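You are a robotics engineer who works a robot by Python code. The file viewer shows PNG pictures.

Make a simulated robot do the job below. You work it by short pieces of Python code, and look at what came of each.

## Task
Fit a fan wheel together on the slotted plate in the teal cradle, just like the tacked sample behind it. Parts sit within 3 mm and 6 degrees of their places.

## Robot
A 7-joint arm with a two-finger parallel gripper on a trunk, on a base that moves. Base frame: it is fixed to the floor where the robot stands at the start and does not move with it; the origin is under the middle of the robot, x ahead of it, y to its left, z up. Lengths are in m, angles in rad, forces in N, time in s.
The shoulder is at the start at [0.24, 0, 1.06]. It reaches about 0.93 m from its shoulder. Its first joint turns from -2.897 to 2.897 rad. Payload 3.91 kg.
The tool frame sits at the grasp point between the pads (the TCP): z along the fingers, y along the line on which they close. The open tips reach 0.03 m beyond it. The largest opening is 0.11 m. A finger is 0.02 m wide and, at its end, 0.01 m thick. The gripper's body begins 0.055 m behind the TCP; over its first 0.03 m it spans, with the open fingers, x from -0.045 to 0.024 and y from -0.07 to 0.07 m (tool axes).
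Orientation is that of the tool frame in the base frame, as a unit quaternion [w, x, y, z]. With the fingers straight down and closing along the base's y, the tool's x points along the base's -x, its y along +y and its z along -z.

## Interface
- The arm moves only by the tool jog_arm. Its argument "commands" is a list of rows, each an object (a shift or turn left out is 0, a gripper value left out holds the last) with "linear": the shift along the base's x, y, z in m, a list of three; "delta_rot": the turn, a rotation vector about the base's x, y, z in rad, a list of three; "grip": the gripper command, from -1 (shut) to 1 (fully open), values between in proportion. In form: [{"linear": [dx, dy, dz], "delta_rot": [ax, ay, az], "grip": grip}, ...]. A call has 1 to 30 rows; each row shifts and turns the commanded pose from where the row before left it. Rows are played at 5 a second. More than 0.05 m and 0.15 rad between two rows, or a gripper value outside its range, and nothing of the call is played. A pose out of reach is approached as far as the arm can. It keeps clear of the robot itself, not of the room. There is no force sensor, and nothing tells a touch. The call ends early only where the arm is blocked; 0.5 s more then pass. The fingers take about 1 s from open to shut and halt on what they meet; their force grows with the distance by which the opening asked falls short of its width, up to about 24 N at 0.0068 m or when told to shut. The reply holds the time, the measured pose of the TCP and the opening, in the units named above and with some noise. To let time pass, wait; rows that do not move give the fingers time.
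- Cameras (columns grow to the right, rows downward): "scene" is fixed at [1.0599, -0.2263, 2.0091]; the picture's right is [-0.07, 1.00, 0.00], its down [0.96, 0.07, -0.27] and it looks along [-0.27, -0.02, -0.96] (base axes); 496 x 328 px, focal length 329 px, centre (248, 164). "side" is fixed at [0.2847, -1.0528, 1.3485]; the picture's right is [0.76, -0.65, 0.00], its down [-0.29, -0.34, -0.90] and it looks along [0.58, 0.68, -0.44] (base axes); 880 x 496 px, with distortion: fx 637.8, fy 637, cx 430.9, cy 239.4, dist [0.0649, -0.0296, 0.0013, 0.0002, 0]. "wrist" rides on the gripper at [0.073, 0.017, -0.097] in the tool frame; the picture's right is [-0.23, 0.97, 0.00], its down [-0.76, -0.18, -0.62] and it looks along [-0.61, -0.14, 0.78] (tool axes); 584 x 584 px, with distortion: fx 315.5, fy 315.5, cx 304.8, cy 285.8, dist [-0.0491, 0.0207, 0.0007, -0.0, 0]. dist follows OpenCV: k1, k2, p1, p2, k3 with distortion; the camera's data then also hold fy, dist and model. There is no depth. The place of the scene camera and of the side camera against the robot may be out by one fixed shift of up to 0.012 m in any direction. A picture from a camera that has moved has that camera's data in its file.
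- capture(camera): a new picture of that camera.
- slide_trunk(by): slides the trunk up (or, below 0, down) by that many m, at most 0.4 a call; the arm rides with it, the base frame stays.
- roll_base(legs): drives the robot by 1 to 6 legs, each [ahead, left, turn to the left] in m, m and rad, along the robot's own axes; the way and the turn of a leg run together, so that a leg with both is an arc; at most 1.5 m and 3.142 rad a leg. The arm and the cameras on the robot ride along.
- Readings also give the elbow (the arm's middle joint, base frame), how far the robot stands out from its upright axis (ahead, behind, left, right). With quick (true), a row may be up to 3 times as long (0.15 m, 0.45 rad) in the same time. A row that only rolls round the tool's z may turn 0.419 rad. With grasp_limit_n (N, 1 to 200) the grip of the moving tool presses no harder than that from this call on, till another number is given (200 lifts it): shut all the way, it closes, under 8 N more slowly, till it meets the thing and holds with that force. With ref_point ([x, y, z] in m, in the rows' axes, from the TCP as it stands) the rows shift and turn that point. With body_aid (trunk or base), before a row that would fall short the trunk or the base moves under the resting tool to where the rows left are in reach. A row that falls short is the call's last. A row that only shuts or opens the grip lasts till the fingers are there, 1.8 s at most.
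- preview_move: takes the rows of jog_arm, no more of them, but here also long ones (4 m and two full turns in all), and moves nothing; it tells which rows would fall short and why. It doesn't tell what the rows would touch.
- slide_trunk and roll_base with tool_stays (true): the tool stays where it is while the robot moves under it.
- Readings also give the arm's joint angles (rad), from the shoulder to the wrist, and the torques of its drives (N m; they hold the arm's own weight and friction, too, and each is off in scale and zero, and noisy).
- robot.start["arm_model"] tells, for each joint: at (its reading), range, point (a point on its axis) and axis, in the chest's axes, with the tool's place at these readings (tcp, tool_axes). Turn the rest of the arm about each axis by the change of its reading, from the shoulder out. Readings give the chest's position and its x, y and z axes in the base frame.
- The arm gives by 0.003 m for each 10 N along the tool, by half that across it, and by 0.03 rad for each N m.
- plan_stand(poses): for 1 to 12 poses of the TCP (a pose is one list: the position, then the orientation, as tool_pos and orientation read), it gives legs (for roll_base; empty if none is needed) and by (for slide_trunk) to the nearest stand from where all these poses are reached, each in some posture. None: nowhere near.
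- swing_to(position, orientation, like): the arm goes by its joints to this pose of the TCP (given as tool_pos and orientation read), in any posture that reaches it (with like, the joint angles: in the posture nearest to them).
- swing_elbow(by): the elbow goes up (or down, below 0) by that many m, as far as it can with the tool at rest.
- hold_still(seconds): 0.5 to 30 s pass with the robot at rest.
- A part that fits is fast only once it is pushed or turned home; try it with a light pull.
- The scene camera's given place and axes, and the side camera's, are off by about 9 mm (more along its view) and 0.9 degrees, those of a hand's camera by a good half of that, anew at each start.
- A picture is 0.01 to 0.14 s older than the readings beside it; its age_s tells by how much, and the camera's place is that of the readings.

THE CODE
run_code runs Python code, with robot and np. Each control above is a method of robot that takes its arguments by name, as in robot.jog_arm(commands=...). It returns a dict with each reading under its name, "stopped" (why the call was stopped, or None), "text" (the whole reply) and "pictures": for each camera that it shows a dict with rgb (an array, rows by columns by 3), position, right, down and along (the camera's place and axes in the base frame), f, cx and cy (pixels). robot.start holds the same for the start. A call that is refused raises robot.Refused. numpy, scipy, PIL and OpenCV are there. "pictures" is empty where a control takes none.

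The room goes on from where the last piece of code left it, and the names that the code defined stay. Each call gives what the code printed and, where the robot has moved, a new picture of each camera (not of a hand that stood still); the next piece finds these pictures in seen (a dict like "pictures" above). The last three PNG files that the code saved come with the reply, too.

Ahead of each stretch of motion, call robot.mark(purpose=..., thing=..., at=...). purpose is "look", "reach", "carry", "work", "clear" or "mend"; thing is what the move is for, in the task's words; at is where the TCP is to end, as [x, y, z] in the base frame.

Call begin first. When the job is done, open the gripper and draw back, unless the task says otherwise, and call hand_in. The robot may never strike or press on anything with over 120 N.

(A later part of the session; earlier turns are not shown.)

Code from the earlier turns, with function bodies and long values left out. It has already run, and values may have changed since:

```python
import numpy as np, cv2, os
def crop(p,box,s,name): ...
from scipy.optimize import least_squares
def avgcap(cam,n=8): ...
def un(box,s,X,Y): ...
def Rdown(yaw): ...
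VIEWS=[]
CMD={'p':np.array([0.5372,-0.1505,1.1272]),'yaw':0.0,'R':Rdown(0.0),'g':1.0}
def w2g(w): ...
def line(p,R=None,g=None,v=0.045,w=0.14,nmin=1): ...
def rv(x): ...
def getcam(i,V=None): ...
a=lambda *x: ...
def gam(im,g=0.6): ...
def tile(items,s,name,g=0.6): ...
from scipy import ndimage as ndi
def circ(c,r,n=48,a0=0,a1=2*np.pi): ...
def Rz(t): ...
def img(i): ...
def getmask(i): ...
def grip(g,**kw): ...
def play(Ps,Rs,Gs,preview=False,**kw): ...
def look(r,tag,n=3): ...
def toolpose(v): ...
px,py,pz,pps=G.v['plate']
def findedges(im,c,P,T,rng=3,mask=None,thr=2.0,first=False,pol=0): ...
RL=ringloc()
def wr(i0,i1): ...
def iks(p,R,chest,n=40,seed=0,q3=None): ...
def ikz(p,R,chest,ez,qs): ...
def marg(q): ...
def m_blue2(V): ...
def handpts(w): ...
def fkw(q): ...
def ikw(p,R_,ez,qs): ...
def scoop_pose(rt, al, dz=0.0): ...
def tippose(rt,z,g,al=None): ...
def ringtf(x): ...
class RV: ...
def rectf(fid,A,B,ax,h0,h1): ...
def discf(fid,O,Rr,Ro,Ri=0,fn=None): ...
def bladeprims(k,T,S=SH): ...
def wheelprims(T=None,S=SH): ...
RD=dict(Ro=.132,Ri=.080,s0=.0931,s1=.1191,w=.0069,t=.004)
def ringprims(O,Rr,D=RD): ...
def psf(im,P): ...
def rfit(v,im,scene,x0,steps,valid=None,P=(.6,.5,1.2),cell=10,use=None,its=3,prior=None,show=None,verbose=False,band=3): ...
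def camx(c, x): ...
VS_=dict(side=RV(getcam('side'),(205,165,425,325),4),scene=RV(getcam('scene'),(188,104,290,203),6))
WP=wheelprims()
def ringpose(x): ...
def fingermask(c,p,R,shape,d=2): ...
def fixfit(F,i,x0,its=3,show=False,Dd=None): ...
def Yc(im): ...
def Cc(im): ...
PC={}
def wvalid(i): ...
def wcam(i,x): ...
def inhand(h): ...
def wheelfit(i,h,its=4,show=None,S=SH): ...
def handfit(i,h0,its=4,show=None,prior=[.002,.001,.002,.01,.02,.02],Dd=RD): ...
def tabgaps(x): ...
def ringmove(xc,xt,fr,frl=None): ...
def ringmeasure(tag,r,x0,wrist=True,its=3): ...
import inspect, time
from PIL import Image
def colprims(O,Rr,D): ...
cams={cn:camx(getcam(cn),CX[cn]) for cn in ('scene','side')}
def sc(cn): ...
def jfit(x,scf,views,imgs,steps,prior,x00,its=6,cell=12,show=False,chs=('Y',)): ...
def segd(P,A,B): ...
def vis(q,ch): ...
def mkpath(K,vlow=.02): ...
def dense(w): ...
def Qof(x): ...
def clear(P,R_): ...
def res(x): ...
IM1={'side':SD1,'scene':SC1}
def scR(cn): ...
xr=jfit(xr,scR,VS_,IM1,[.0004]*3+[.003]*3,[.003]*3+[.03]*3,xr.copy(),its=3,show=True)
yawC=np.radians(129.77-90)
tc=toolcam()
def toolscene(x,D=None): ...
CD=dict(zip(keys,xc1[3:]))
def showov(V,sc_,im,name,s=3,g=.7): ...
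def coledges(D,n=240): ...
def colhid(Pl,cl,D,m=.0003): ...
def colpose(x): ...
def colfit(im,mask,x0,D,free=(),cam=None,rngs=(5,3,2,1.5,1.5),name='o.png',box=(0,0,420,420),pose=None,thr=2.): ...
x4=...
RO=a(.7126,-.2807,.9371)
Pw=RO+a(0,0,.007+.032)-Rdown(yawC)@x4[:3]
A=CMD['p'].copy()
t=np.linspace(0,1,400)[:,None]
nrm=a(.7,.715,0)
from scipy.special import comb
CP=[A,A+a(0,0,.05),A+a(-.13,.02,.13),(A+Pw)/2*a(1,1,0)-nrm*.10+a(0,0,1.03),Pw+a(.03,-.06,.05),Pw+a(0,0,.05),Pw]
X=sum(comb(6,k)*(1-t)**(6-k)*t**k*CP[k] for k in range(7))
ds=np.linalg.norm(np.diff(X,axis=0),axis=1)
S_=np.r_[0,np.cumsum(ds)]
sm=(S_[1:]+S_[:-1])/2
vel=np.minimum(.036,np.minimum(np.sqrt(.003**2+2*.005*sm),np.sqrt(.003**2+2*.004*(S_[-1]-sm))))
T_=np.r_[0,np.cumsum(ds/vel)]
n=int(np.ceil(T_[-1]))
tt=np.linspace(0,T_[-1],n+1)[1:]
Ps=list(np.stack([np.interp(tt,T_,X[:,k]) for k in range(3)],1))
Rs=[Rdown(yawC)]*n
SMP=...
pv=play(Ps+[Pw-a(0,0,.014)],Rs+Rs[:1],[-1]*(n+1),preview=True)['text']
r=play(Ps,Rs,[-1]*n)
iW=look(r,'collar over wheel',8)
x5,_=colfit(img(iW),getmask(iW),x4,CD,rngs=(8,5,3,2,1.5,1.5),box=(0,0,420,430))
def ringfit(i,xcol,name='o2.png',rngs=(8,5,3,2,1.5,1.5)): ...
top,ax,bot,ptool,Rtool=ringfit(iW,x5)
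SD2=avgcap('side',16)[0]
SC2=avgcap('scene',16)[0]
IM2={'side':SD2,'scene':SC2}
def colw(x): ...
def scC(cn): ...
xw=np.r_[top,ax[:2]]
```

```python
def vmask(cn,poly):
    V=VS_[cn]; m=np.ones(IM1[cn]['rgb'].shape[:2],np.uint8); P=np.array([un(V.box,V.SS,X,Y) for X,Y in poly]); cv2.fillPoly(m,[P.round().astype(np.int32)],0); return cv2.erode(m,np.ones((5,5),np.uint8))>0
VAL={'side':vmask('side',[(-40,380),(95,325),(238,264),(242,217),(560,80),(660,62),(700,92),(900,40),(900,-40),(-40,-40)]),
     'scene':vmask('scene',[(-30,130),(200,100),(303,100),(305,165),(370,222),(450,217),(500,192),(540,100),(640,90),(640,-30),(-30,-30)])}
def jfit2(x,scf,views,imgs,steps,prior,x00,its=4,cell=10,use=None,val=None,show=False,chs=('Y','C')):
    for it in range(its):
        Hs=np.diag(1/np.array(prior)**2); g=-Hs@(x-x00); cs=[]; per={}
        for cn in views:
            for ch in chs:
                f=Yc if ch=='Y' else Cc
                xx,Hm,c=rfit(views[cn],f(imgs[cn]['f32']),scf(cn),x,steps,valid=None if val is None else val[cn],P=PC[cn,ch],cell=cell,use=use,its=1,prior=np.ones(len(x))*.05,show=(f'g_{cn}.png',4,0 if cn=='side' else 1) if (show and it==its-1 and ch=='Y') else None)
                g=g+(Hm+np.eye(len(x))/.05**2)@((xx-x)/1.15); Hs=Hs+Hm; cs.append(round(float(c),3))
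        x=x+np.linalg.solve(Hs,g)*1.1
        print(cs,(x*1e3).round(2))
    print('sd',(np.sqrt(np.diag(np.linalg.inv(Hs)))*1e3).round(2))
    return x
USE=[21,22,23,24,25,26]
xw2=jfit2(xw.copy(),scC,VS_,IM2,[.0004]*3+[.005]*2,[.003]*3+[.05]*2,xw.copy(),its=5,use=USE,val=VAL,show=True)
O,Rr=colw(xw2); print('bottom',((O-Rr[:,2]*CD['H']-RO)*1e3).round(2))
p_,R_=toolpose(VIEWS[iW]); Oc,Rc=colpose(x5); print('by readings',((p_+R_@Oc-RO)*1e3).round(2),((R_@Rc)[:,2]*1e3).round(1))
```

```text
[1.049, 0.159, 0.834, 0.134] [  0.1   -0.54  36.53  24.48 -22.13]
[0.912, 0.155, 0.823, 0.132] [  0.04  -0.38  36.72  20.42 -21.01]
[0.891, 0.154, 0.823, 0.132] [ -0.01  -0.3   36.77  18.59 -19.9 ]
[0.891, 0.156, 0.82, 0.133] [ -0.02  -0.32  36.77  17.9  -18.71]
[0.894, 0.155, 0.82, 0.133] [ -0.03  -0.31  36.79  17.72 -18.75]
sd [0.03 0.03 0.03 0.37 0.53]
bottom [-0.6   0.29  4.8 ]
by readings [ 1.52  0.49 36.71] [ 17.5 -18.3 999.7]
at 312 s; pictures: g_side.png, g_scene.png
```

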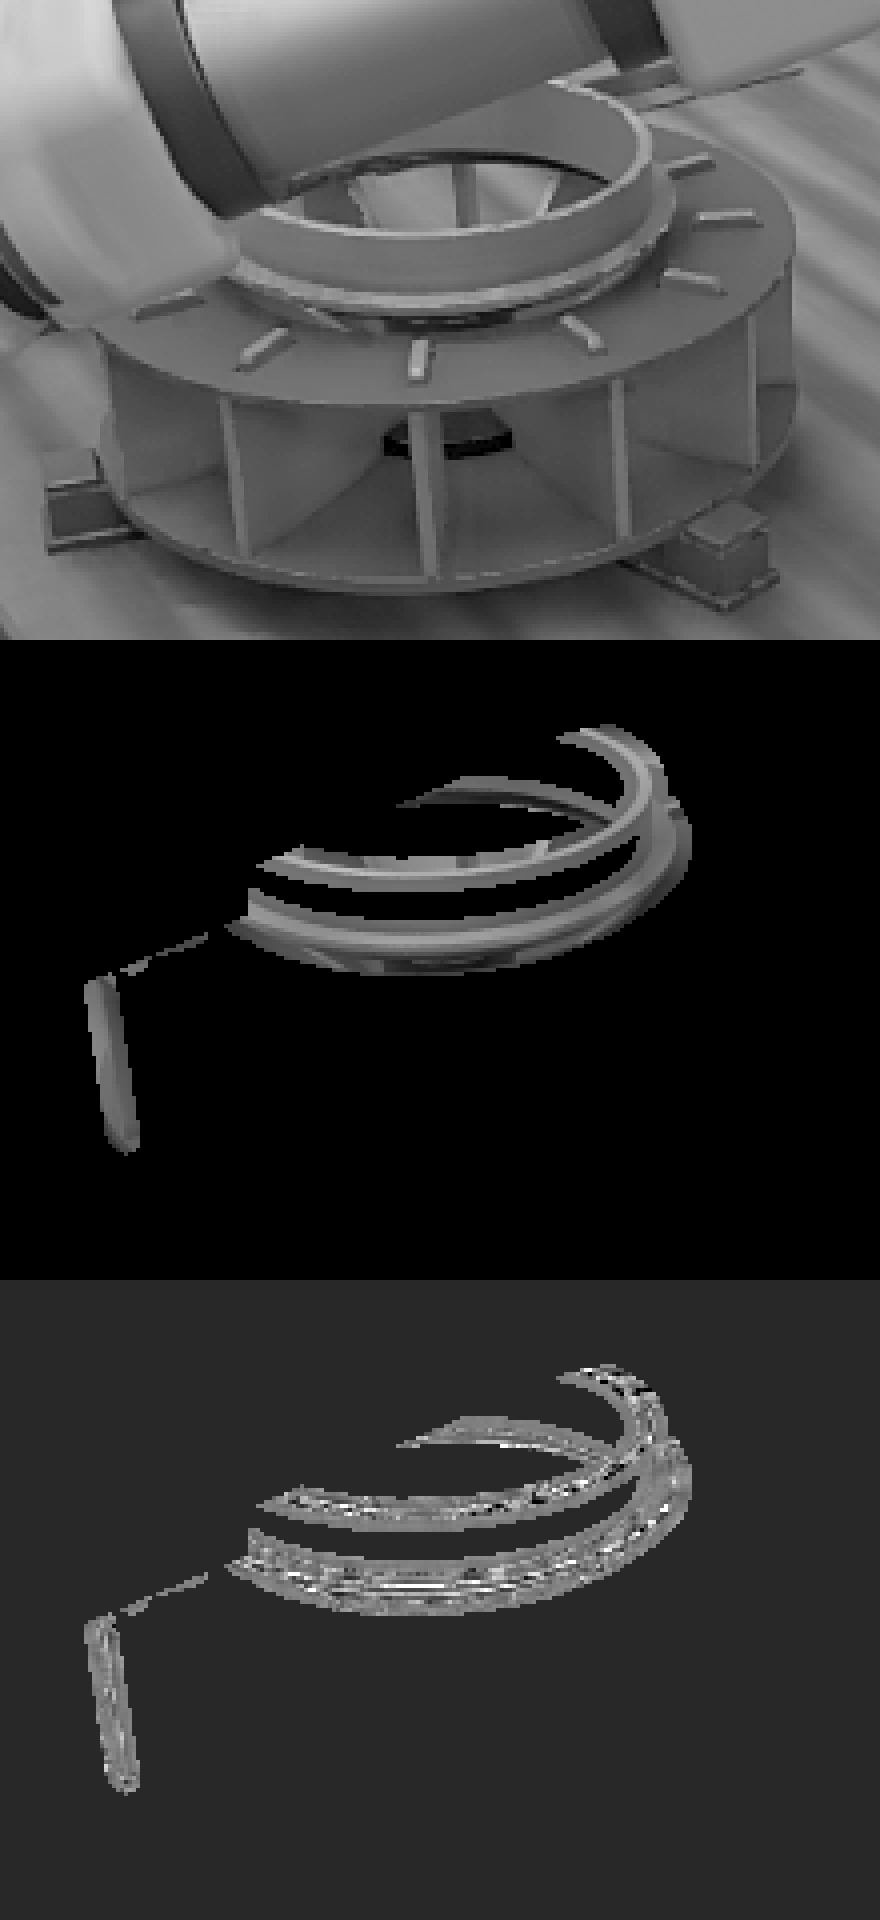

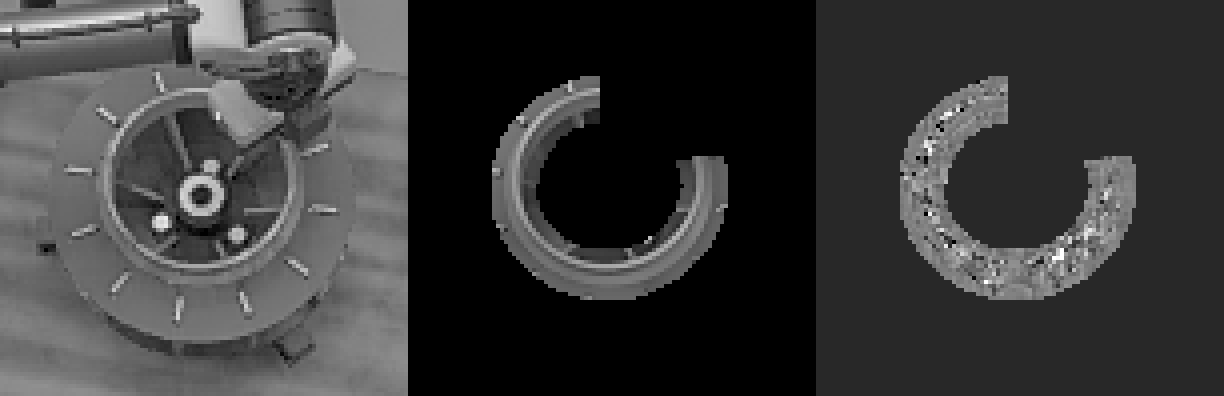

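```python
def colprims(O,Rr,D):
    Z=Rr[:,2]
    return [discf(281,O,Rr,D['Ro'],D['Ri']),('c',282,O,Rr,D['Ro'],-D['hw'],0,1),('c',283,O,Rr,D['Ri'],-D['H'],0,-1),
            discf(284,O-Z*D['hw'],Rr,D['Rf'],D['Ro']-.0005),('c',285,O,Rr,D['Rf'],-D['hw']-D['tf'],-D['hw'],1),('c',286,O,Rr,D['Ro'],-D['H'],-D['hw']-D['tf'],1)]
USE=list(range(281,287))
p_,R_=toolpose(VIEWS[iW]); Oc,Rc=colpose(x5); lever=R_@(Oc-Rc[:,2]*CD['H'])
dR=rv(a(-.0185,-.0176,0)); pT=CMD['p']+lever-dR@lever+a(.00062,-.0002,-.0026); RT=dR@CMD['R']; print((pT-CMD['p'])*1e3)
Ps,Rs,Gs=line(pT,RT,nmin=4); r=play(Ps,Rs,Gs); iW2=look(r,'collar level',8)
def meas(i,x5,xw,show=False):
    x5,_=colfit(img(i),getmask(i),x5,CD,rngs=(5,3,2,1.5,1.5),name=None)
    p_,R_=toolpose(VIEWS[i]); Oc,Rc=colpose(x5); t_=p_+R_@Oc-RO; ax=(R_@Rc)[:,2]; print('by readings top',(t_*1e3).round(2),'axis',(ax*1e3).round(1),'bottom',((t_-ax*CD['H'])*1e3).round(2))
    IM={'side':avgcap('side',16)[0],'scene':avgcap('scene',16)[0]}
    x0=np.r_[t_-meas.off,ax[:2]]
    xw=jfit2(x0.copy(),scC,VS_,IM,[.0004]*3+[.005]*2,[.003]*3+[.05]*2,x0.copy(),its=4,use=USE,val=VAL,show=False)
    O,Rr=colw(xw); print('fixed cams bottom',((O-Rr[:,2]*CD['H']-RO)*1e3).round(2))
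    tile([(IM['side'],(225,170,415,275))],7,'s.png',g=.7)
    return x5,xw,IM
meas.off=a(.00155,.0008,-.0001); ringfit.d=meas.off
x6,xw3,IM3=meas(iW2,x5,xw2)
top,ax,bot,ptool,Rtool=ringfit(iW2,x6)
```

```text
[ 0.0122  0.4389 -4.6646]
t 313.4 n 4 pos [0.6603, -0.2173, 0.9725] err mm [ 0.1  0.9 -0.5] rot mrad [ 2. -1. -3.] w 0.0144 stopped None q [ 0.64  1.86 -1.26  2.41  1.98 -1.57  1.09] elb [0.7008, -0.5717, 1.1706]
x [ -0.67 -81.4    3.02 -19.91   2.95] sd [0.02 0.02 0.04 0.4  0.41] [(0, 75, 0.04, 0.3), (1, 64, 0.22, 0.24), (2, 19, 0.2, 0.22), (3, 83, -0.17, 0.17), (4, 69, 0.03, 0.13), (5, 43, -0.88, 0.88)]
by readings top [ 0.1   0.16 34.59] axis [  -3.2    4.5 1000. ] bottom [0.2  0.02 2.59]
[0.974, 0.165, 1.002, 0.149] [-0.69 -0.3  35.27 -5.54  1.67]
[0.88, 0.16, 0.878, 0.135] [-0.33 -0.1  35.27 -4.5   1.94]
[0.867, 0.161, 0.875, 0.134] [-0.06  0.15 35.16 -3.55  2.36]
[0.864, 0.161, 0.841, 0.132] [ 0.11  0.26 35.08 -3.33  2.93]
sd [0.03 0.04 0.04 0.41 0.6 ]
fixed cams bottom [0.22 0.17 3.08]
ring d [  0.08   0.4    0.36  -5.95 -17.05   2.13] sd [0.04 0.08 0.44 3.46 3.52 0.68] [(72, np.float64(0.32)), (49, np.float64(0.16))]
collar top rel ring [ 0.6  -0.44 34.21] axis [ 13.9  -1.5 999.9] spigot bottom centre [ 0.16 -0.39  2.22] tool [ 0.6608 -0.2188  0.9735]
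at 313 s; pictures: scene, wrist, side, s.png, o2.png
```

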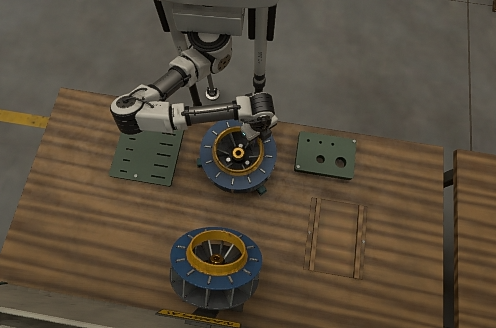

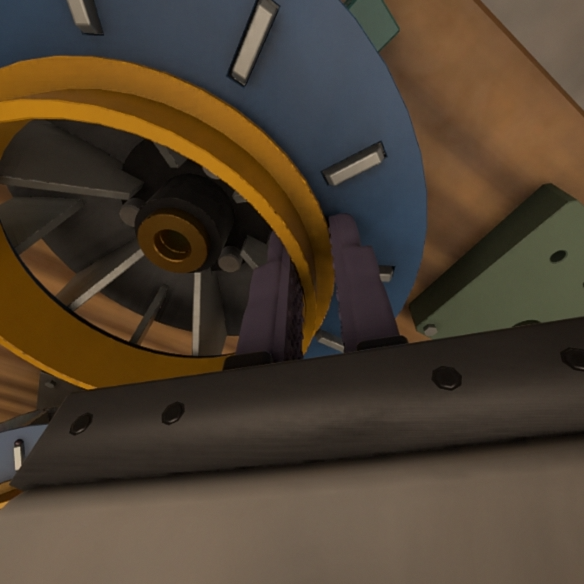

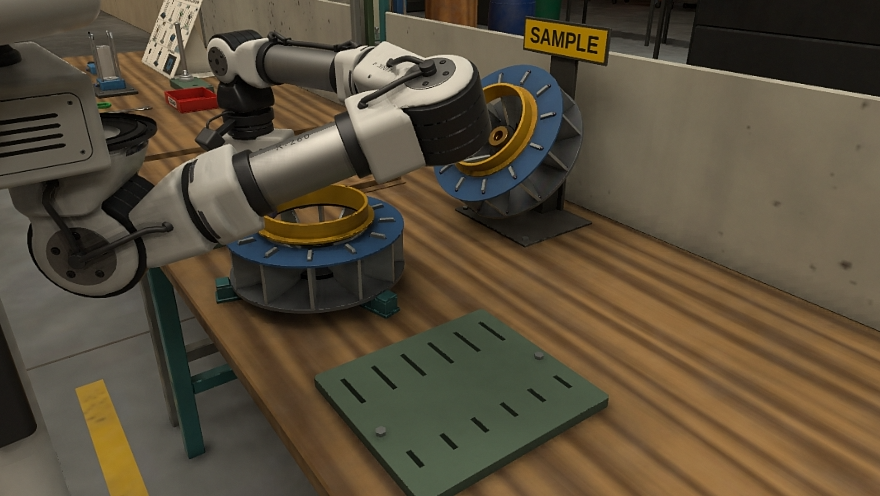

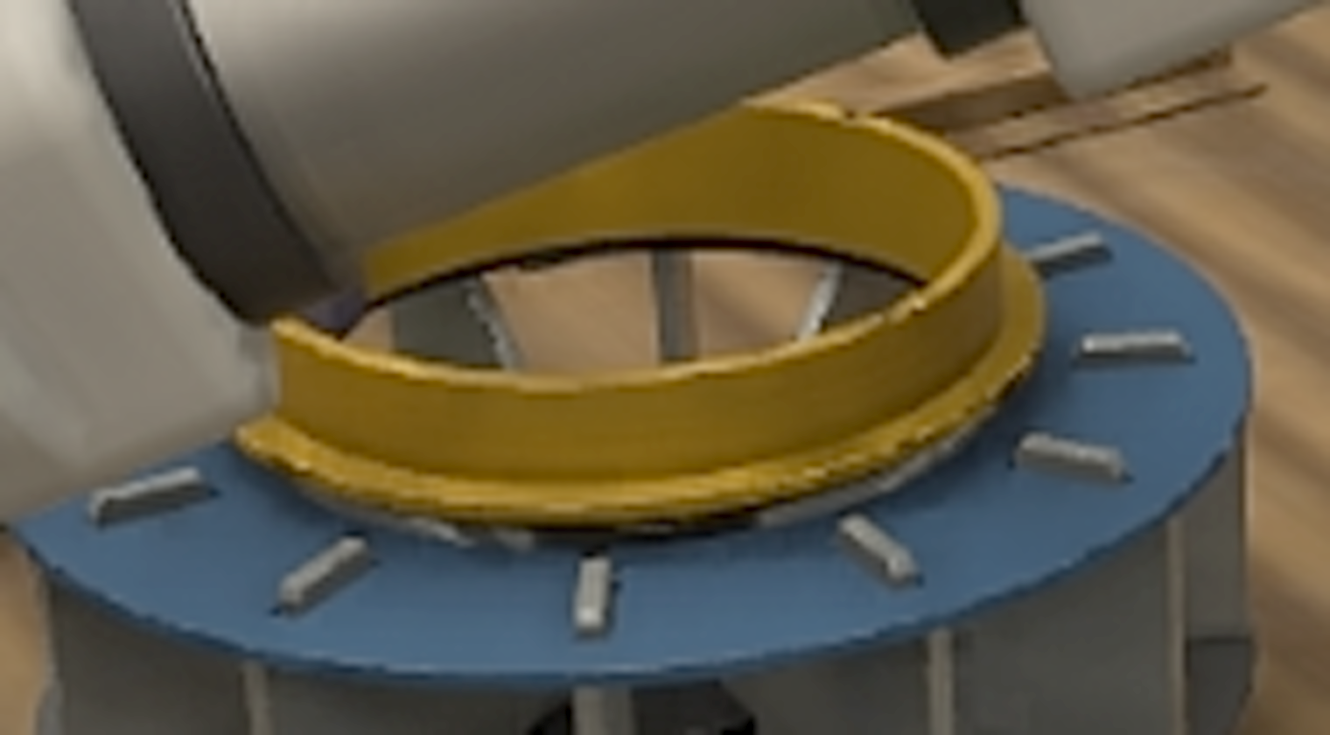

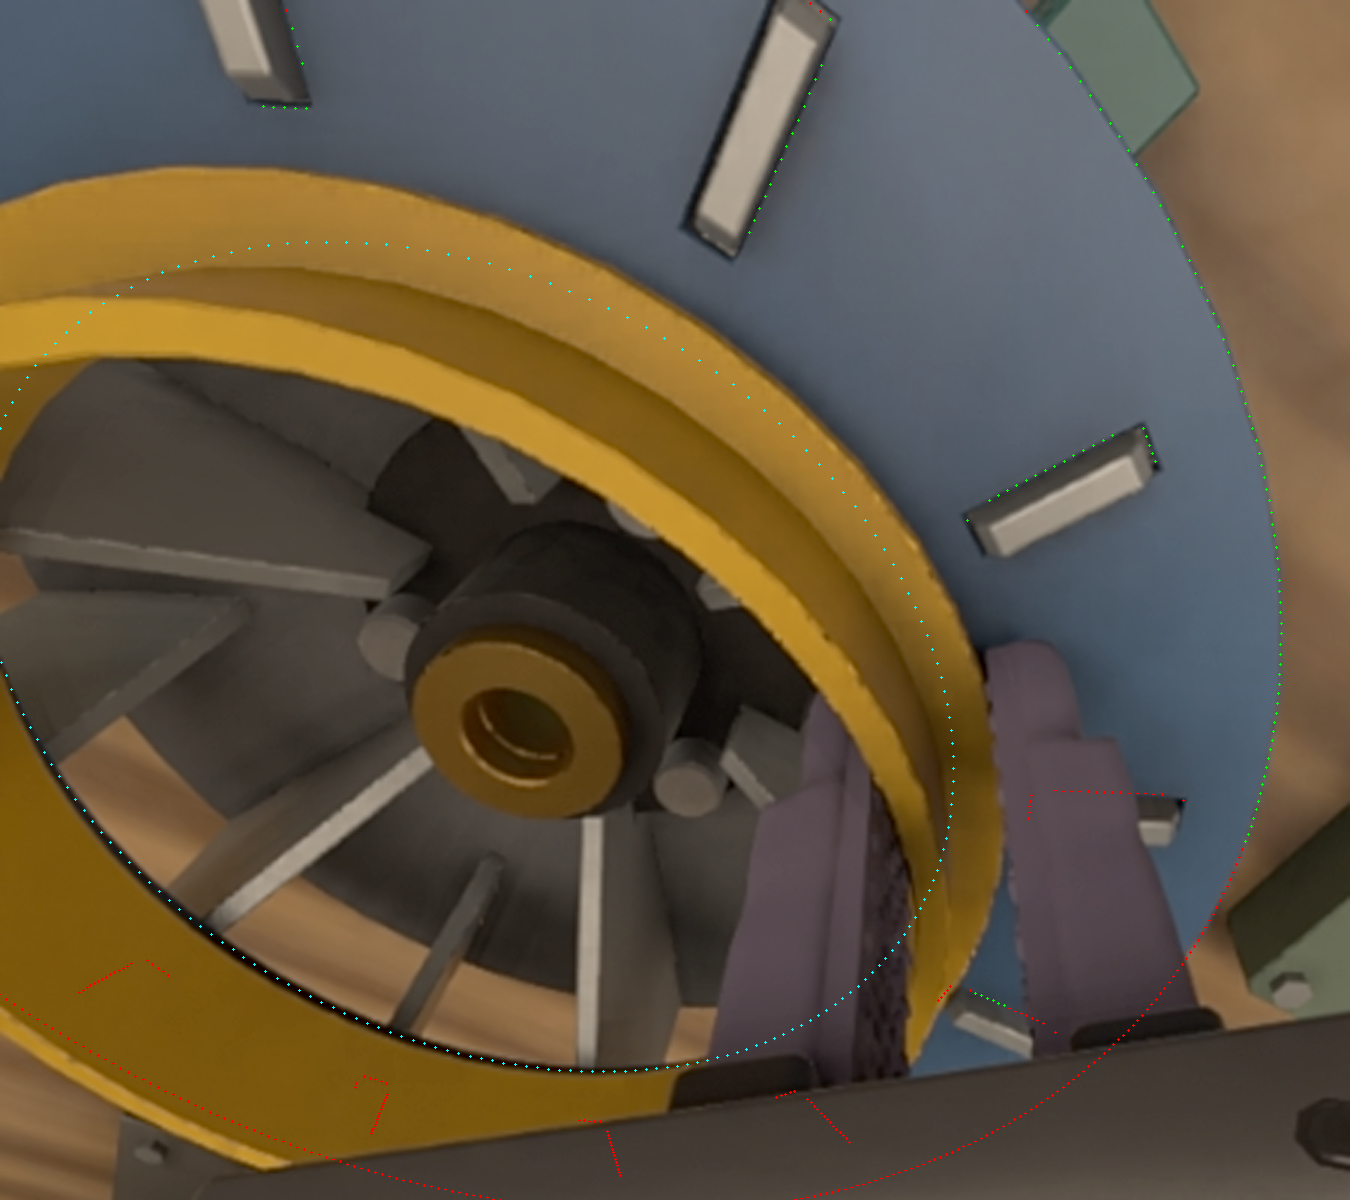

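```python
xw3=jfit2(xw3.copy(),scC,VS_,IM3,[.0004]*3+[.005]*2,[.003]*3+[.05]*2,xw3.copy(),its=4,use=USE,val=VAL)
O,Rr=colw(xw3); b=O-Rr[:,2]*CD['H']-RO; print(b*1e3)
e=.7*b[:2]+.3*bot[:2]; print('corr',-e*1e3)
P0_=CMD['p'].copy()
Ps=[P0_+a(-e[0],-e[1],-.0005),P0_+a(-e[0],-e[1],-.0018),P0_+a(-e[0],-e[1],-.0034),P0_+a(-e[0],-e[1],-.005),P0_+a(-e[0],-e[1],-.0066)]
print(r['joint torques'])
r=play(Ps,[CMD['R']]*5,[-1]*5); iW3=look(r,'collar in',8); print(r['joint torques'])
meas.off=a(0,0,-.0004)
x7,xw4,IM4=meas(iW3,x6,xw3)
```

```text
[0.869, 0.159, 0.82, 0.129] [ 0.2   0.31 35.02 -2.91  3.7 ]
[0.869, 0.16, 0.828, 0.128] [ 0.25  0.37 34.96 -2.78  4.26]
[0.872, 0.161, 0.819, 0.127] [ 0.29  0.43 34.9  -2.84  4.89]
[0.874, 0.161, 0.819, 0.131] [ 0.31  0.45 34.89 -2.81  5.05]
sd [0.03 0.03 0.03 0.39 0.56]
[0.4006 0.2906 2.8917]
corr [-0.3272 -0.0853]
[0.68, 11.07, 13.41, -3.44, -0.35, -0.47, -0.06]
t 314.6 n 5 pos [0.6599, -0.2179, 0.9681] err mm [0.  0.4 1.7] rot mrad [ 1.  1. -3.] w 0.0144 stopped None q [ 0.64  1.86 -1.27  2.41  1.97 -1.57  1.09] elb [0.7039, -0.5722, 1.1681]
[-0.17, 10.87, 11.86, -2.82, -0.18, -0.6, 0.08]
x [ -0.72 -81.42   2.97 -18.9    4.95] sd [0.02 0.02 0.04 0.42 0.41] [(0, 73, 0.05, 0.25), (1, 64, 0.14, 0.16), (2, 18, 0.21, 0.22), (3, 82, -0.14, 0.16), (4, 68, 0.06, 0.13), (5, 41, -1.06, 1.06)]
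by readings top [-0.03  0.23 30.26] axis [  -0.4    5.9 1000. ] bottom [-0.01  0.04 -1.74]
[1.133, 0.154, 0.894, 0.179] [-0.51  0.44 31.1   0.    9.11]
[0.987, 0.153, 0.884, 0.179] [-0.69  0.51 31.33  0.37  9.18]
[0.965, 0.151, 0.879, 0.178] [-0.72  0.58 31.37 -0.2   9.77]
[0.957, 0.153, 0.884, 0.179] [-0.74  0.59 31.39 -0.1  10.04]
sd [0.03 0.04 0.03 0.36 0.54]
fixed cams bottom [-0.74  0.27 -0.61]
at 315 s; pictures: scene, wrist, side, s.png
```

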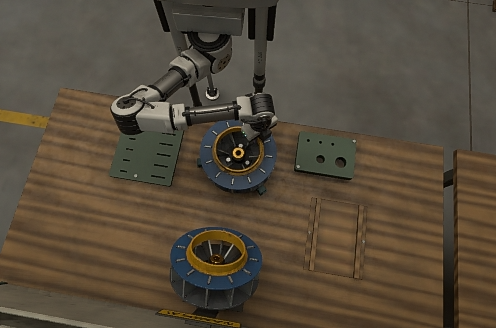

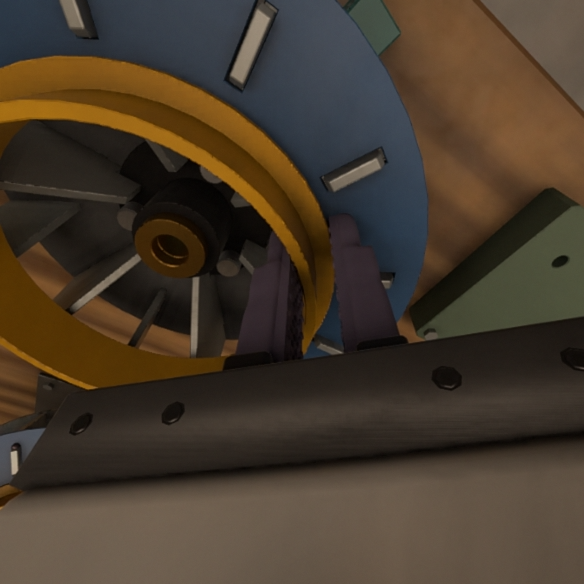

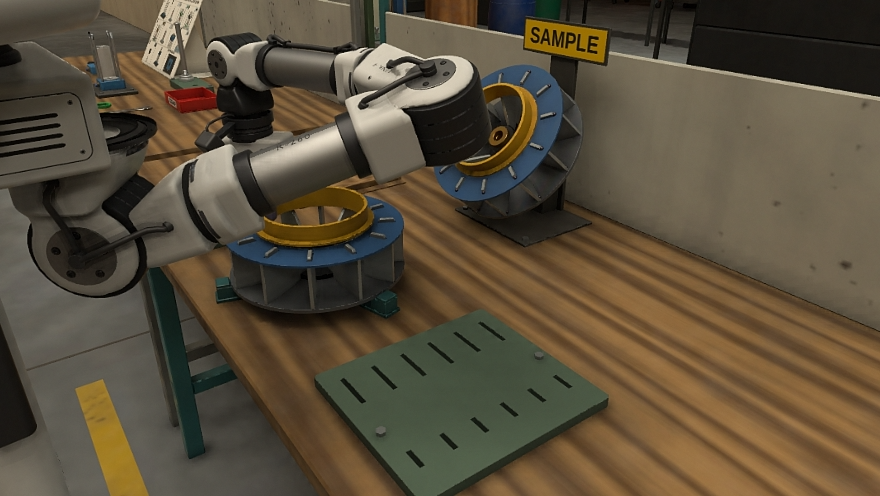

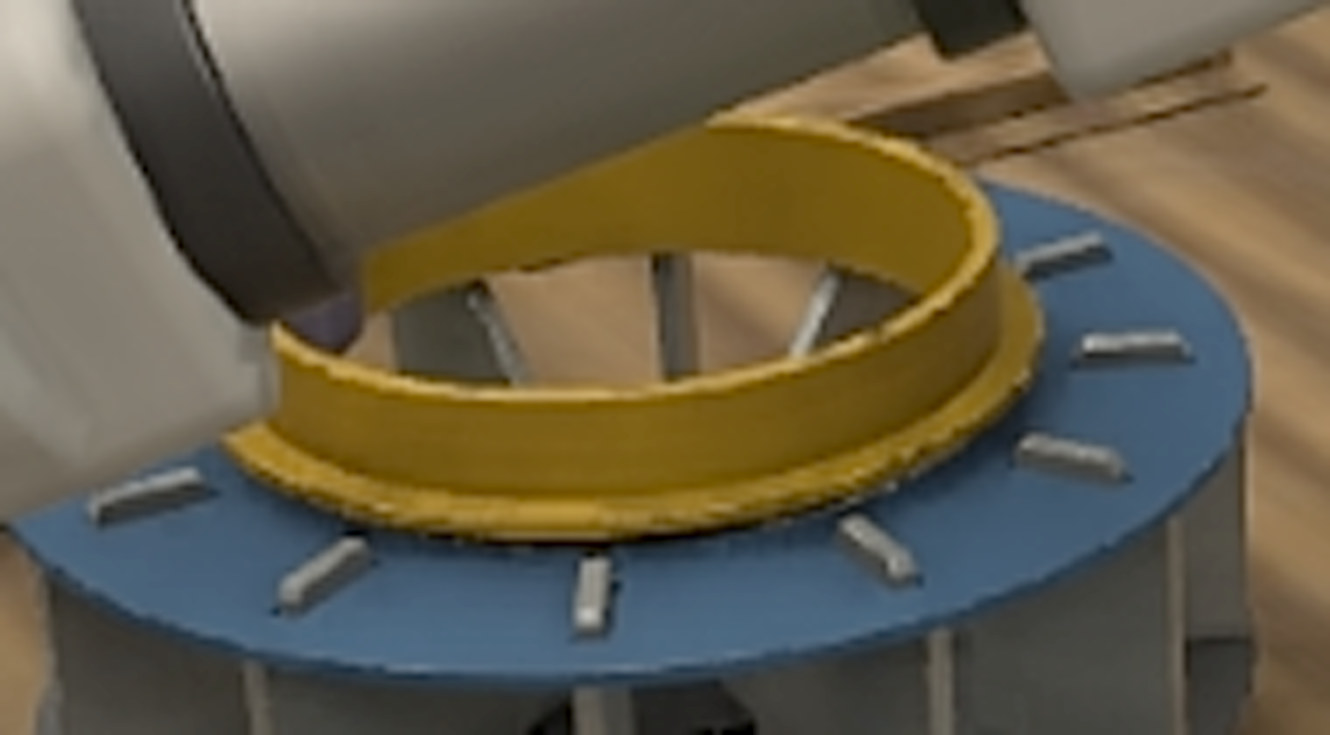

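```python
src=inspect.getsource(ringfit).replace("x[3:]/.003]","x[3:5]/.0003,x[5]/.003]").replace("loss='cauchy',f_scale=1.5 if rng<2.5 else 4","loss='soft_l1',f_scale=1.5 if rng<2.5 else 4").replace("x[3:5]/.0003","x[3:5]/.00003")
exec(src); ringfit.d=np.zeros(3)
for i,xx in ((iW,x5),(iW2,x6),(iW3,x7)): ringfit(i,xx)
# bush as a check
def bushfit(i,xcol):
    p_,R_=toolpose(VIEWS[i]); im=img(i); hsv=cv2.cvtColor(np.clip(im,0,255).astype(np.uint8),cv2.COLOR_RGB2HSV); 
    m=((hsv[...,1]>150)&(hsv[...,2]>55))[200:290,120:220].astype(np.uint8); lab,n=ndi.label(m); k=np.argmax(np.bincount(lab[20:70,25:75].ravel())[1:])+1
    f=ndi.binary_fill_holes(lab==k); cy,cx=ndi.center_of_mass(f); d=R_@tc.ray(a(cx+120,cy+200)); c=p_+R_@tc.pos
    return cx+120,cy+200,((c+d*(.914-c[2])/d[2]-a(px,py,.914))*1e3).round(2)
for i in (iW,iW2,iW3): print(bushfit(i,None))
for nm,IM,xx in (('3',IM3,xw3),('4',IM4,xw4)):
    x=jfit2(np.r_[xx[:2]],lambda cn:(lambda y:scC(cn)(np.r_[y,xx[2:]])),{'scene':VS_['scene']},IM,[.0004]*2,[.003]*2,xx[:2].copy(),its=3,use=USE,val=VAL)
```

```text
ring d [ 1.8   1.15 -0.57  0.   -0.    2.13] sd [0.03 0.05 0.1  0.03 0.03 0.58] [(72, np.float64(0.29)), (51, np.float64(0.45))]
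collar top rel ring [-0.28 -0.66 37.28] axis [ 17.5 -18.4 999.7] spigot bottom centre [-0.84 -0.07  5.29] tool [ 0.6599 -0.2192  0.978 ]
ring d [ 0.14  0.25 -1.07  0.   -0.    1.03] sd [0.03 0.05 0.1  0.03 0.03 0.59] [(72, np.float64(0.28)), (48, np.float64(0.45))]
collar top rel ring [-0.05 -0.08 35.66] axis [  -3.2    4.5 1000. ] spigot bottom centre [ 0.06 -0.23  3.66] tool [ 0.6601 -0.2185  0.9737]
ring d [ 0.91  0.39 -1.36  0.   -0.   -0.44] sd [0.03 0.05 0.08 0.03 0.03 0.56] [(72, np.float64(0.37)), (54, np.float64(0.47))]
collar top rel ring [-0.94 -0.16 31.62] axis [  -0.4    5.9 1000. ] spigot bottom centre [-0.92 -0.35 -0.37] tool [ 0.659  -0.2187  0.9698]
(np.float64(170.83940397350995), np.float64(242.7), array([ 5.63, -2.02,  0.  ]))
(np.float64(171.33731343283583), np.float64(242.91310116086237), array([ 3.93, -3.09,  0.  ]))
(np.float64(169.0026050146532), np.float64(248.07521979811136), array([ 4.31, -2.65,  0.  ]))
[0.824, 0.131] [0.39 0.46]
[0.821, 0.129] [0.4  0.48]
[0.821, 0.13] [0.41 0.48]
sd [0.05 0.05]
[0.885, 0.178] [-0.79  0.56]
[0.882, 0.179] [-0.83  0.58]
[0.884, 0.178] [-0.85  0.58]
sd [0.05 0.05]
at 315 s; pictures: o2.png
```

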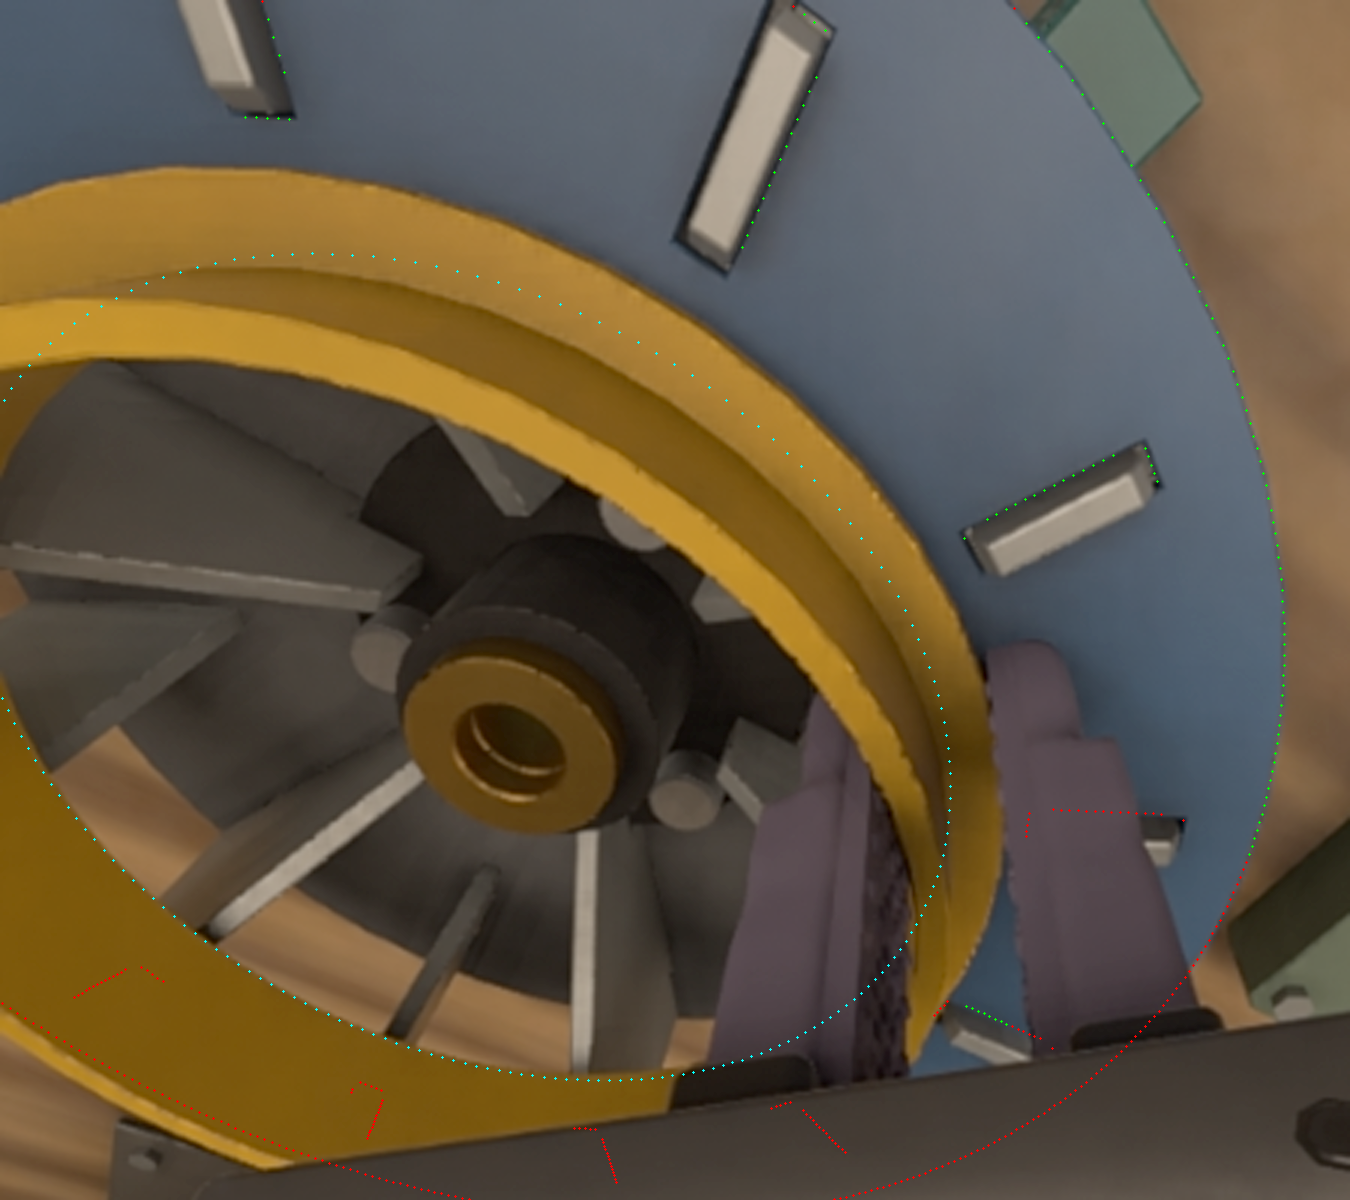

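```python
P0_=CMD['p'].copy()
Ps=[P0_+a(.0005,0,.0003),P0_+a(.0009,0,.0003),P0_+a(.0009,0,0),P0_+a(.0009,0,-.001),P0_+a(.0009,0,-.0018)]
r=play(Ps,[CMD['R']]*5,[-1]*5); iW4=look(r,'collar in 2',8); print(r['joint torques'])
meas.off=a(0,0,-.0008)
x8,xw5,IM5=meas(iW4,x7,xw4); _=ringfit(iW4,x8)
```

```text
t 315.8 n 5 pos [0.66, -0.2181, 0.968] err mm [-0.8  0.2  3.4] rot mrad [6. 5. 2.] w 0.0144 stopped None q [ 0.64  1.85 -1.27  2.42  1.97 -1.57  1.09] elb [0.7026, -0.5701, 1.166]
[1.54, 10.31, 7.29, -1.28, -0.27, -1.1, 0.01]
x [ -0.74 -81.4    2.96 -18.51   6.16] sd [0.02 0.02 0.04 0.42 0.44] [(0, 72, 0.06, 0.25), (1, 62, 0.15, 0.17), (2, 18, 0.2, 0.2), (3, 82, -0.14, 0.17), (4, 68, 0.02, 0.12), (5, 33, -1.03, 1.03)]
by readings top [-0.07 -0.21 29.73] axis [   3.3    2.4 1000. ] bottom [-0.18 -0.29 -2.27]
[0.999, 0.157, 0.892, 0.167] [-0.46  0.05 29.95  5.19  0.66]
[0.916, 0.158, 0.889, 0.164] [-0.55  0.13 29.73  5.03  1.51]
[0.902, 0.157, 0.89, 0.163] [-0.57  0.11 29.63  4.61  2.23]
[0.903, 0.156, 0.889, 0.164] [-0.6   0.1  29.59  4.05  2.73]
sd [0.03 0.04 0.03 0.33 0.46]
fixed cams bottom [-0.73  0.01 -2.41]
ring d [ 0.75  0.17 -0.22  0.   -0.    2.04] sd [0.03 0.05 0.09 0.03 0.03 0.55] [(72, np.float64(0.29)), (54, np.float64(0.53))]
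collar top rel ring [-0.82 -0.38 29.94] axis [   3.3    2.4 1000. ] spigot bottom centre [-0.93 -0.46 -2.06] tool [ 0.6591 -0.219   0.9685]
at 316 s; pictures: scene, wrist, side, s.png, o2.png
```

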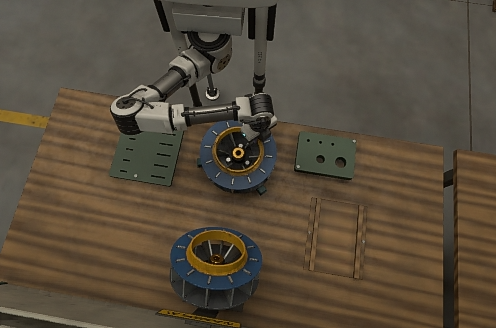

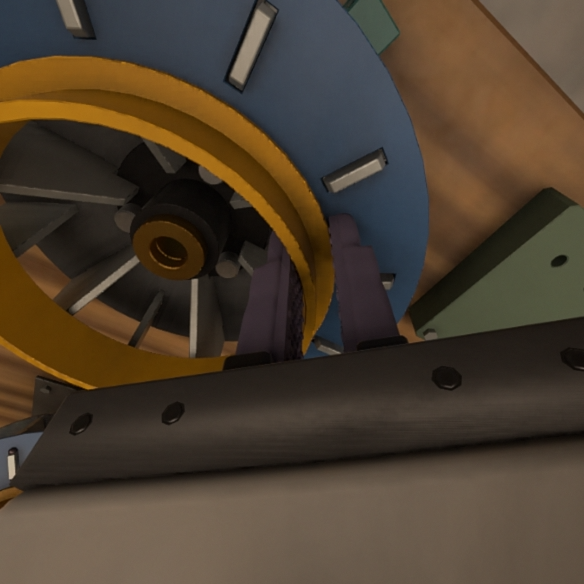

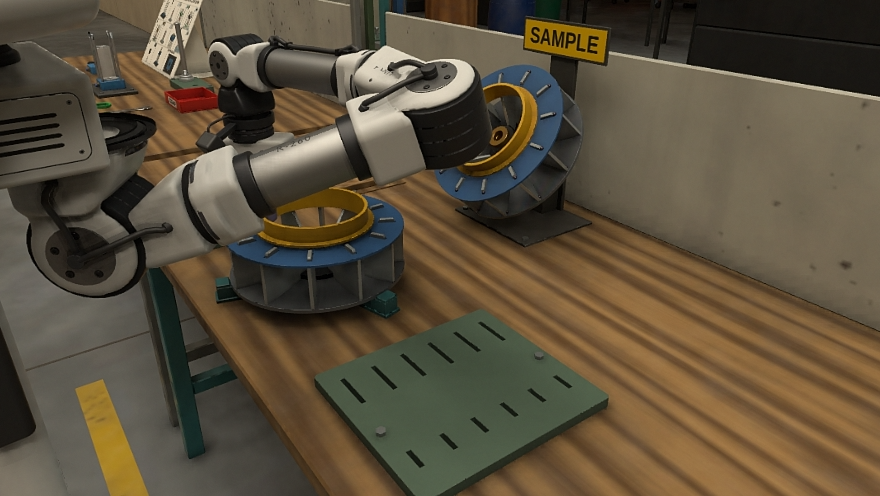

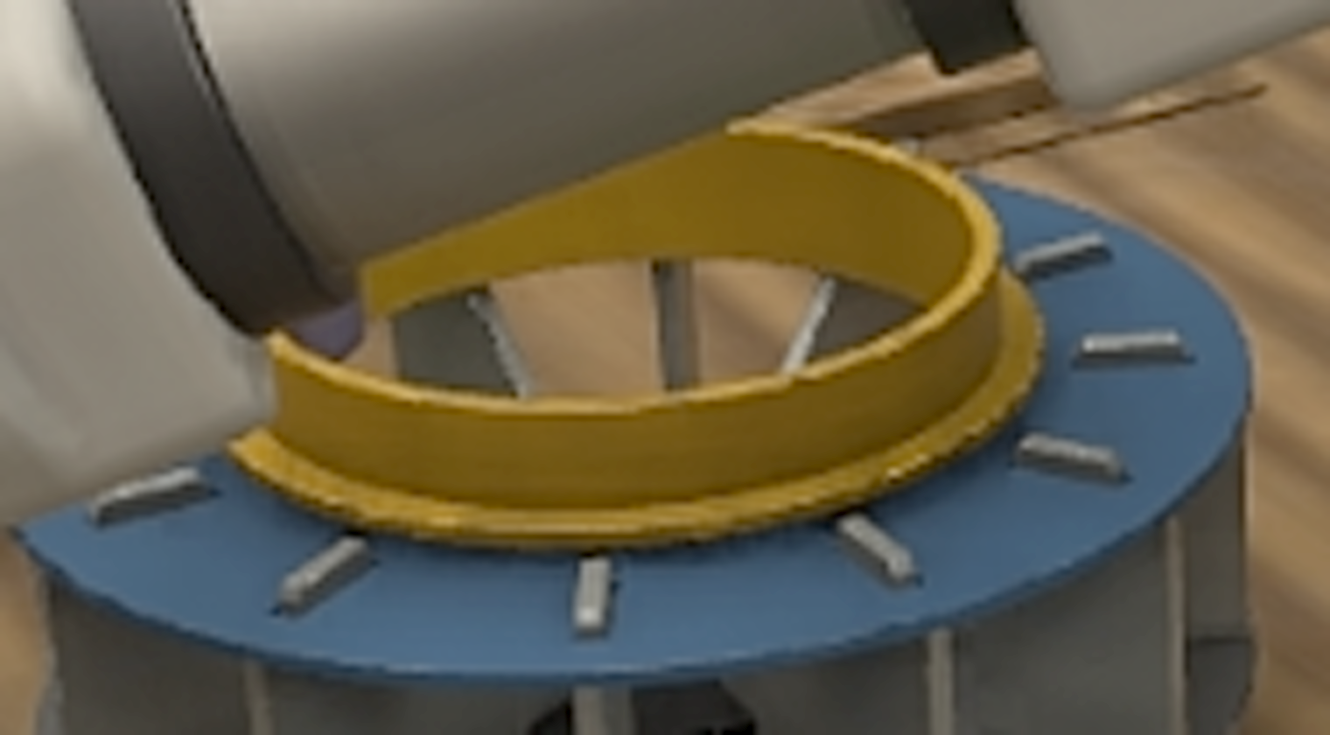

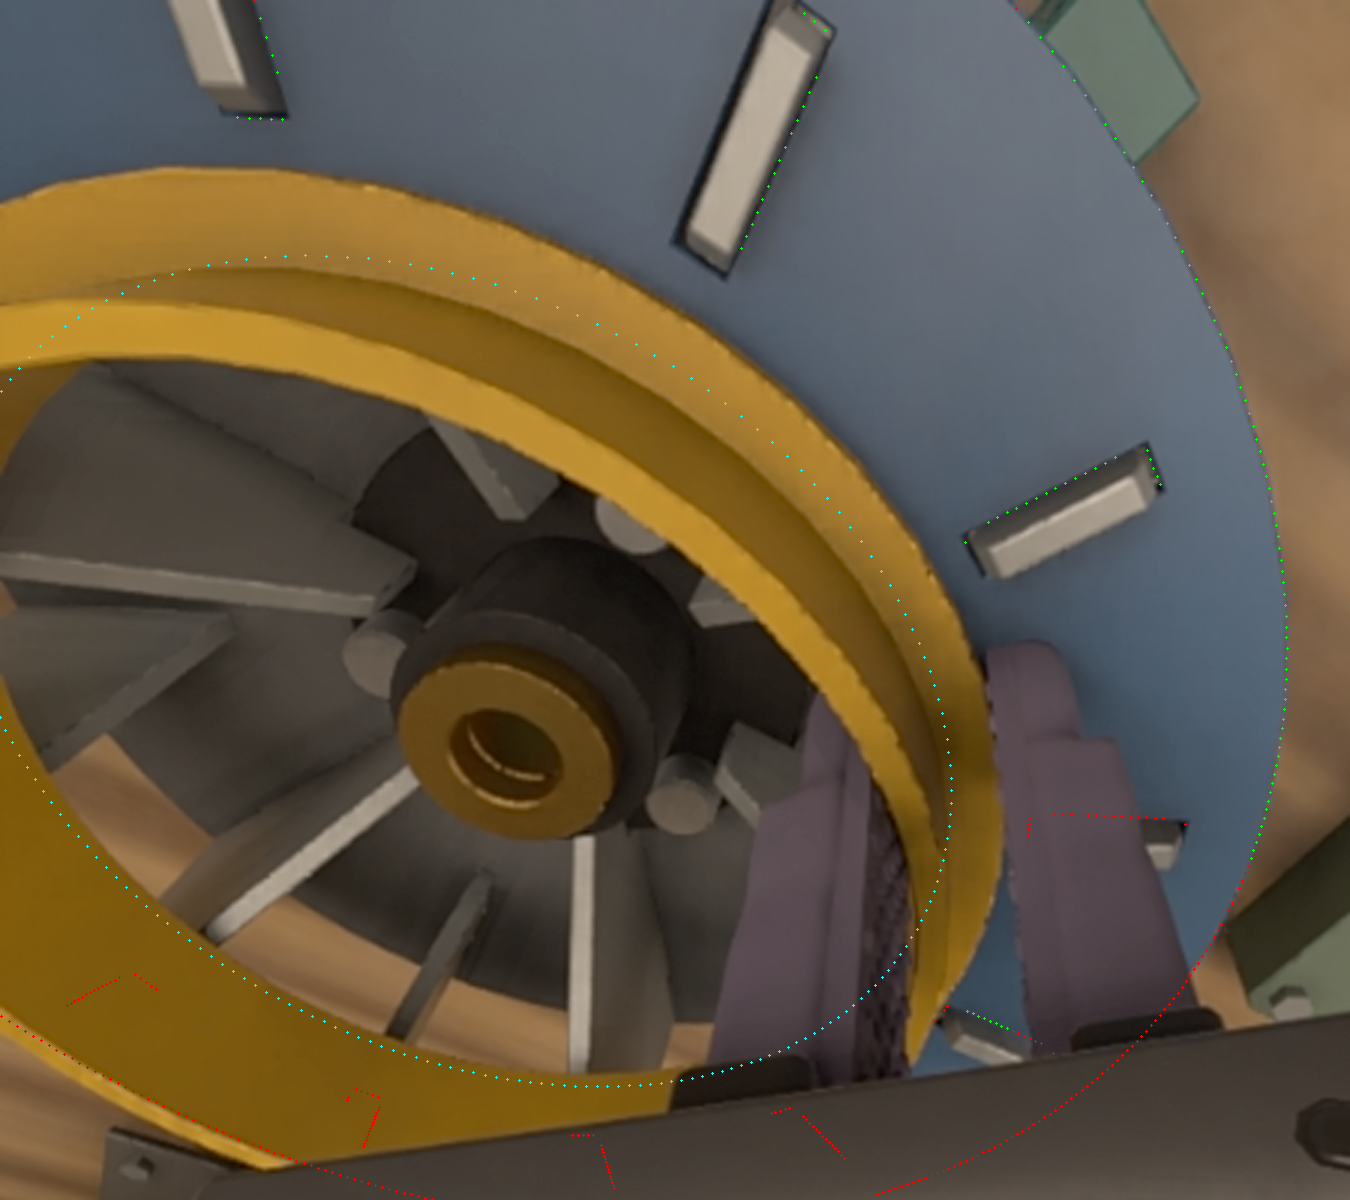

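```python
kx=a(.769,.64,0)
Ps,Rs,Gs=line(CMD['p']+a(0,-.0009,.0032),rv(kx*.027)@CMD['R'],nmin=3)
r=play(Ps,Rs,Gs); iW5=look(r,'collar tipped',6); print(r['joint torques'])
x9,xw6,IM6=meas(iW5,x8,xw5)
O,Rr=colw(xw6); Bt=circ(a(0,0,-CD['H']),CD['Ro'],12)[0]@Rr.T+O-RO; print((Bt[:,2]*1e3).round(1))
if Bt[:,2].max()<-.0008:
    robot.mark(purpose='clear',thing='yellow collar',at=[float(v) for v in CMD['p']])
    r=grip(w2g(.032)); iW6=look(r,'collar free',6); print(r['joint torques'])
    x10,xw7,IM7=meas(iW6,x9+a(0,0,.003,.015,0),xw6)
```

```text
t 316.9 n 3 pos [0.6583, -0.2192, 0.968] err mm [-2.5 -0.   0.2] rot mrad [ 2. -5.  6.] w 0.0144 stopped None q [ 0.66  1.84 -1.26  2.42  1.97 -1.56  1.08] elb [0.7004, -0.5811, 1.1599]
[0.32, 10.82, 11.66, -2.69, 0.14, -0.74, 0.14]
x [ -0.78 -81.4    2.99 -18.3    6.23] sd [0.02 0.03 0.04 0.43 0.44] [(0, 73, 0.04, 0.25), (1, 64, 0.18, 0.19), (2, 18, 0.2, 0.22), (3, 82, -0.17, 0.19), (4, 68, 0.03, 0.11), (5, 38, -1.16, 1.16)]
by readings top [-0.5  -0.94 27.77] axis [ 12.6 -14.2 999.8] bottom [-0.9  -0.48 -4.22]
[0.932, 0.141, 0.802, 0.126] [ -0.13  -1.15  28.08  10.78 -15.79]
[0.87, 0.14, 0.803, 0.127] [ -0.05  -1.19  27.95  10.75 -16.54]
[0.867, 0.141, 0.801, 0.127] [ -0.02  -1.18  27.9   10.63 -16.82]
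[0.867, 0.141, 0.803, 0.127] [  0.    -1.19  27.87  10.53 -16.55]
sd [0.03 0.03 0.03 0.33 0.44]
fixed cams bottom [-0.34 -0.66 -4.12]
[-4.6 -3.8 -3.1 -2.6 -2.6 -3.  -3.7 -4.5 -5.2 -5.6 -5.6 -5.3]
grip t 317.8 w 0.0322 pos [0.6598, -0.2198, 0.9686] None
[-0.29, 10.88, 9.92, -2.68, -0.1, -0.14, 0.01]
x [ -2.63 -79.72   4.42   7.08   2.72] sd [0.02 0.02 0.03 0.36 0.45] [(0, 91, -0.08, 0.36), (1, 100, 0.18, 0.22), (2, 30, 0.1, 0.16), (3, 93, -0.15, 0.2), (4, 68, 0.04, 0.13), (5, 56, -0.98, 0.98)]
by readings top [ 0.47  0.34 26.24] axis [   1.2    2.8 1000. ] bottom [ 0.43  0.25 -5.76]
[1.259, 0.184, 0.781, 0.103] [ 0.26  0.33 26.39  3.38  3.97]
[0.889, 0.166, 0.782, 0.104] [ 0.14  0.24 26.03  2.16  1.58]
[0.833, 0.161, 0.783, 0.102] [ 0.14  0.23 25.9   1.07  1.45]
[0.82, 0.161, 0.783, 0.101] [ 0.13  0.2  25.87  0.73  1.31]
sd [0.03 0.03 0.02 0.3  0.39]
fixed cams bottom [ 0.11  0.16 -6.13]
at 318 s; pictures: scene, wrist, side, s.png
```

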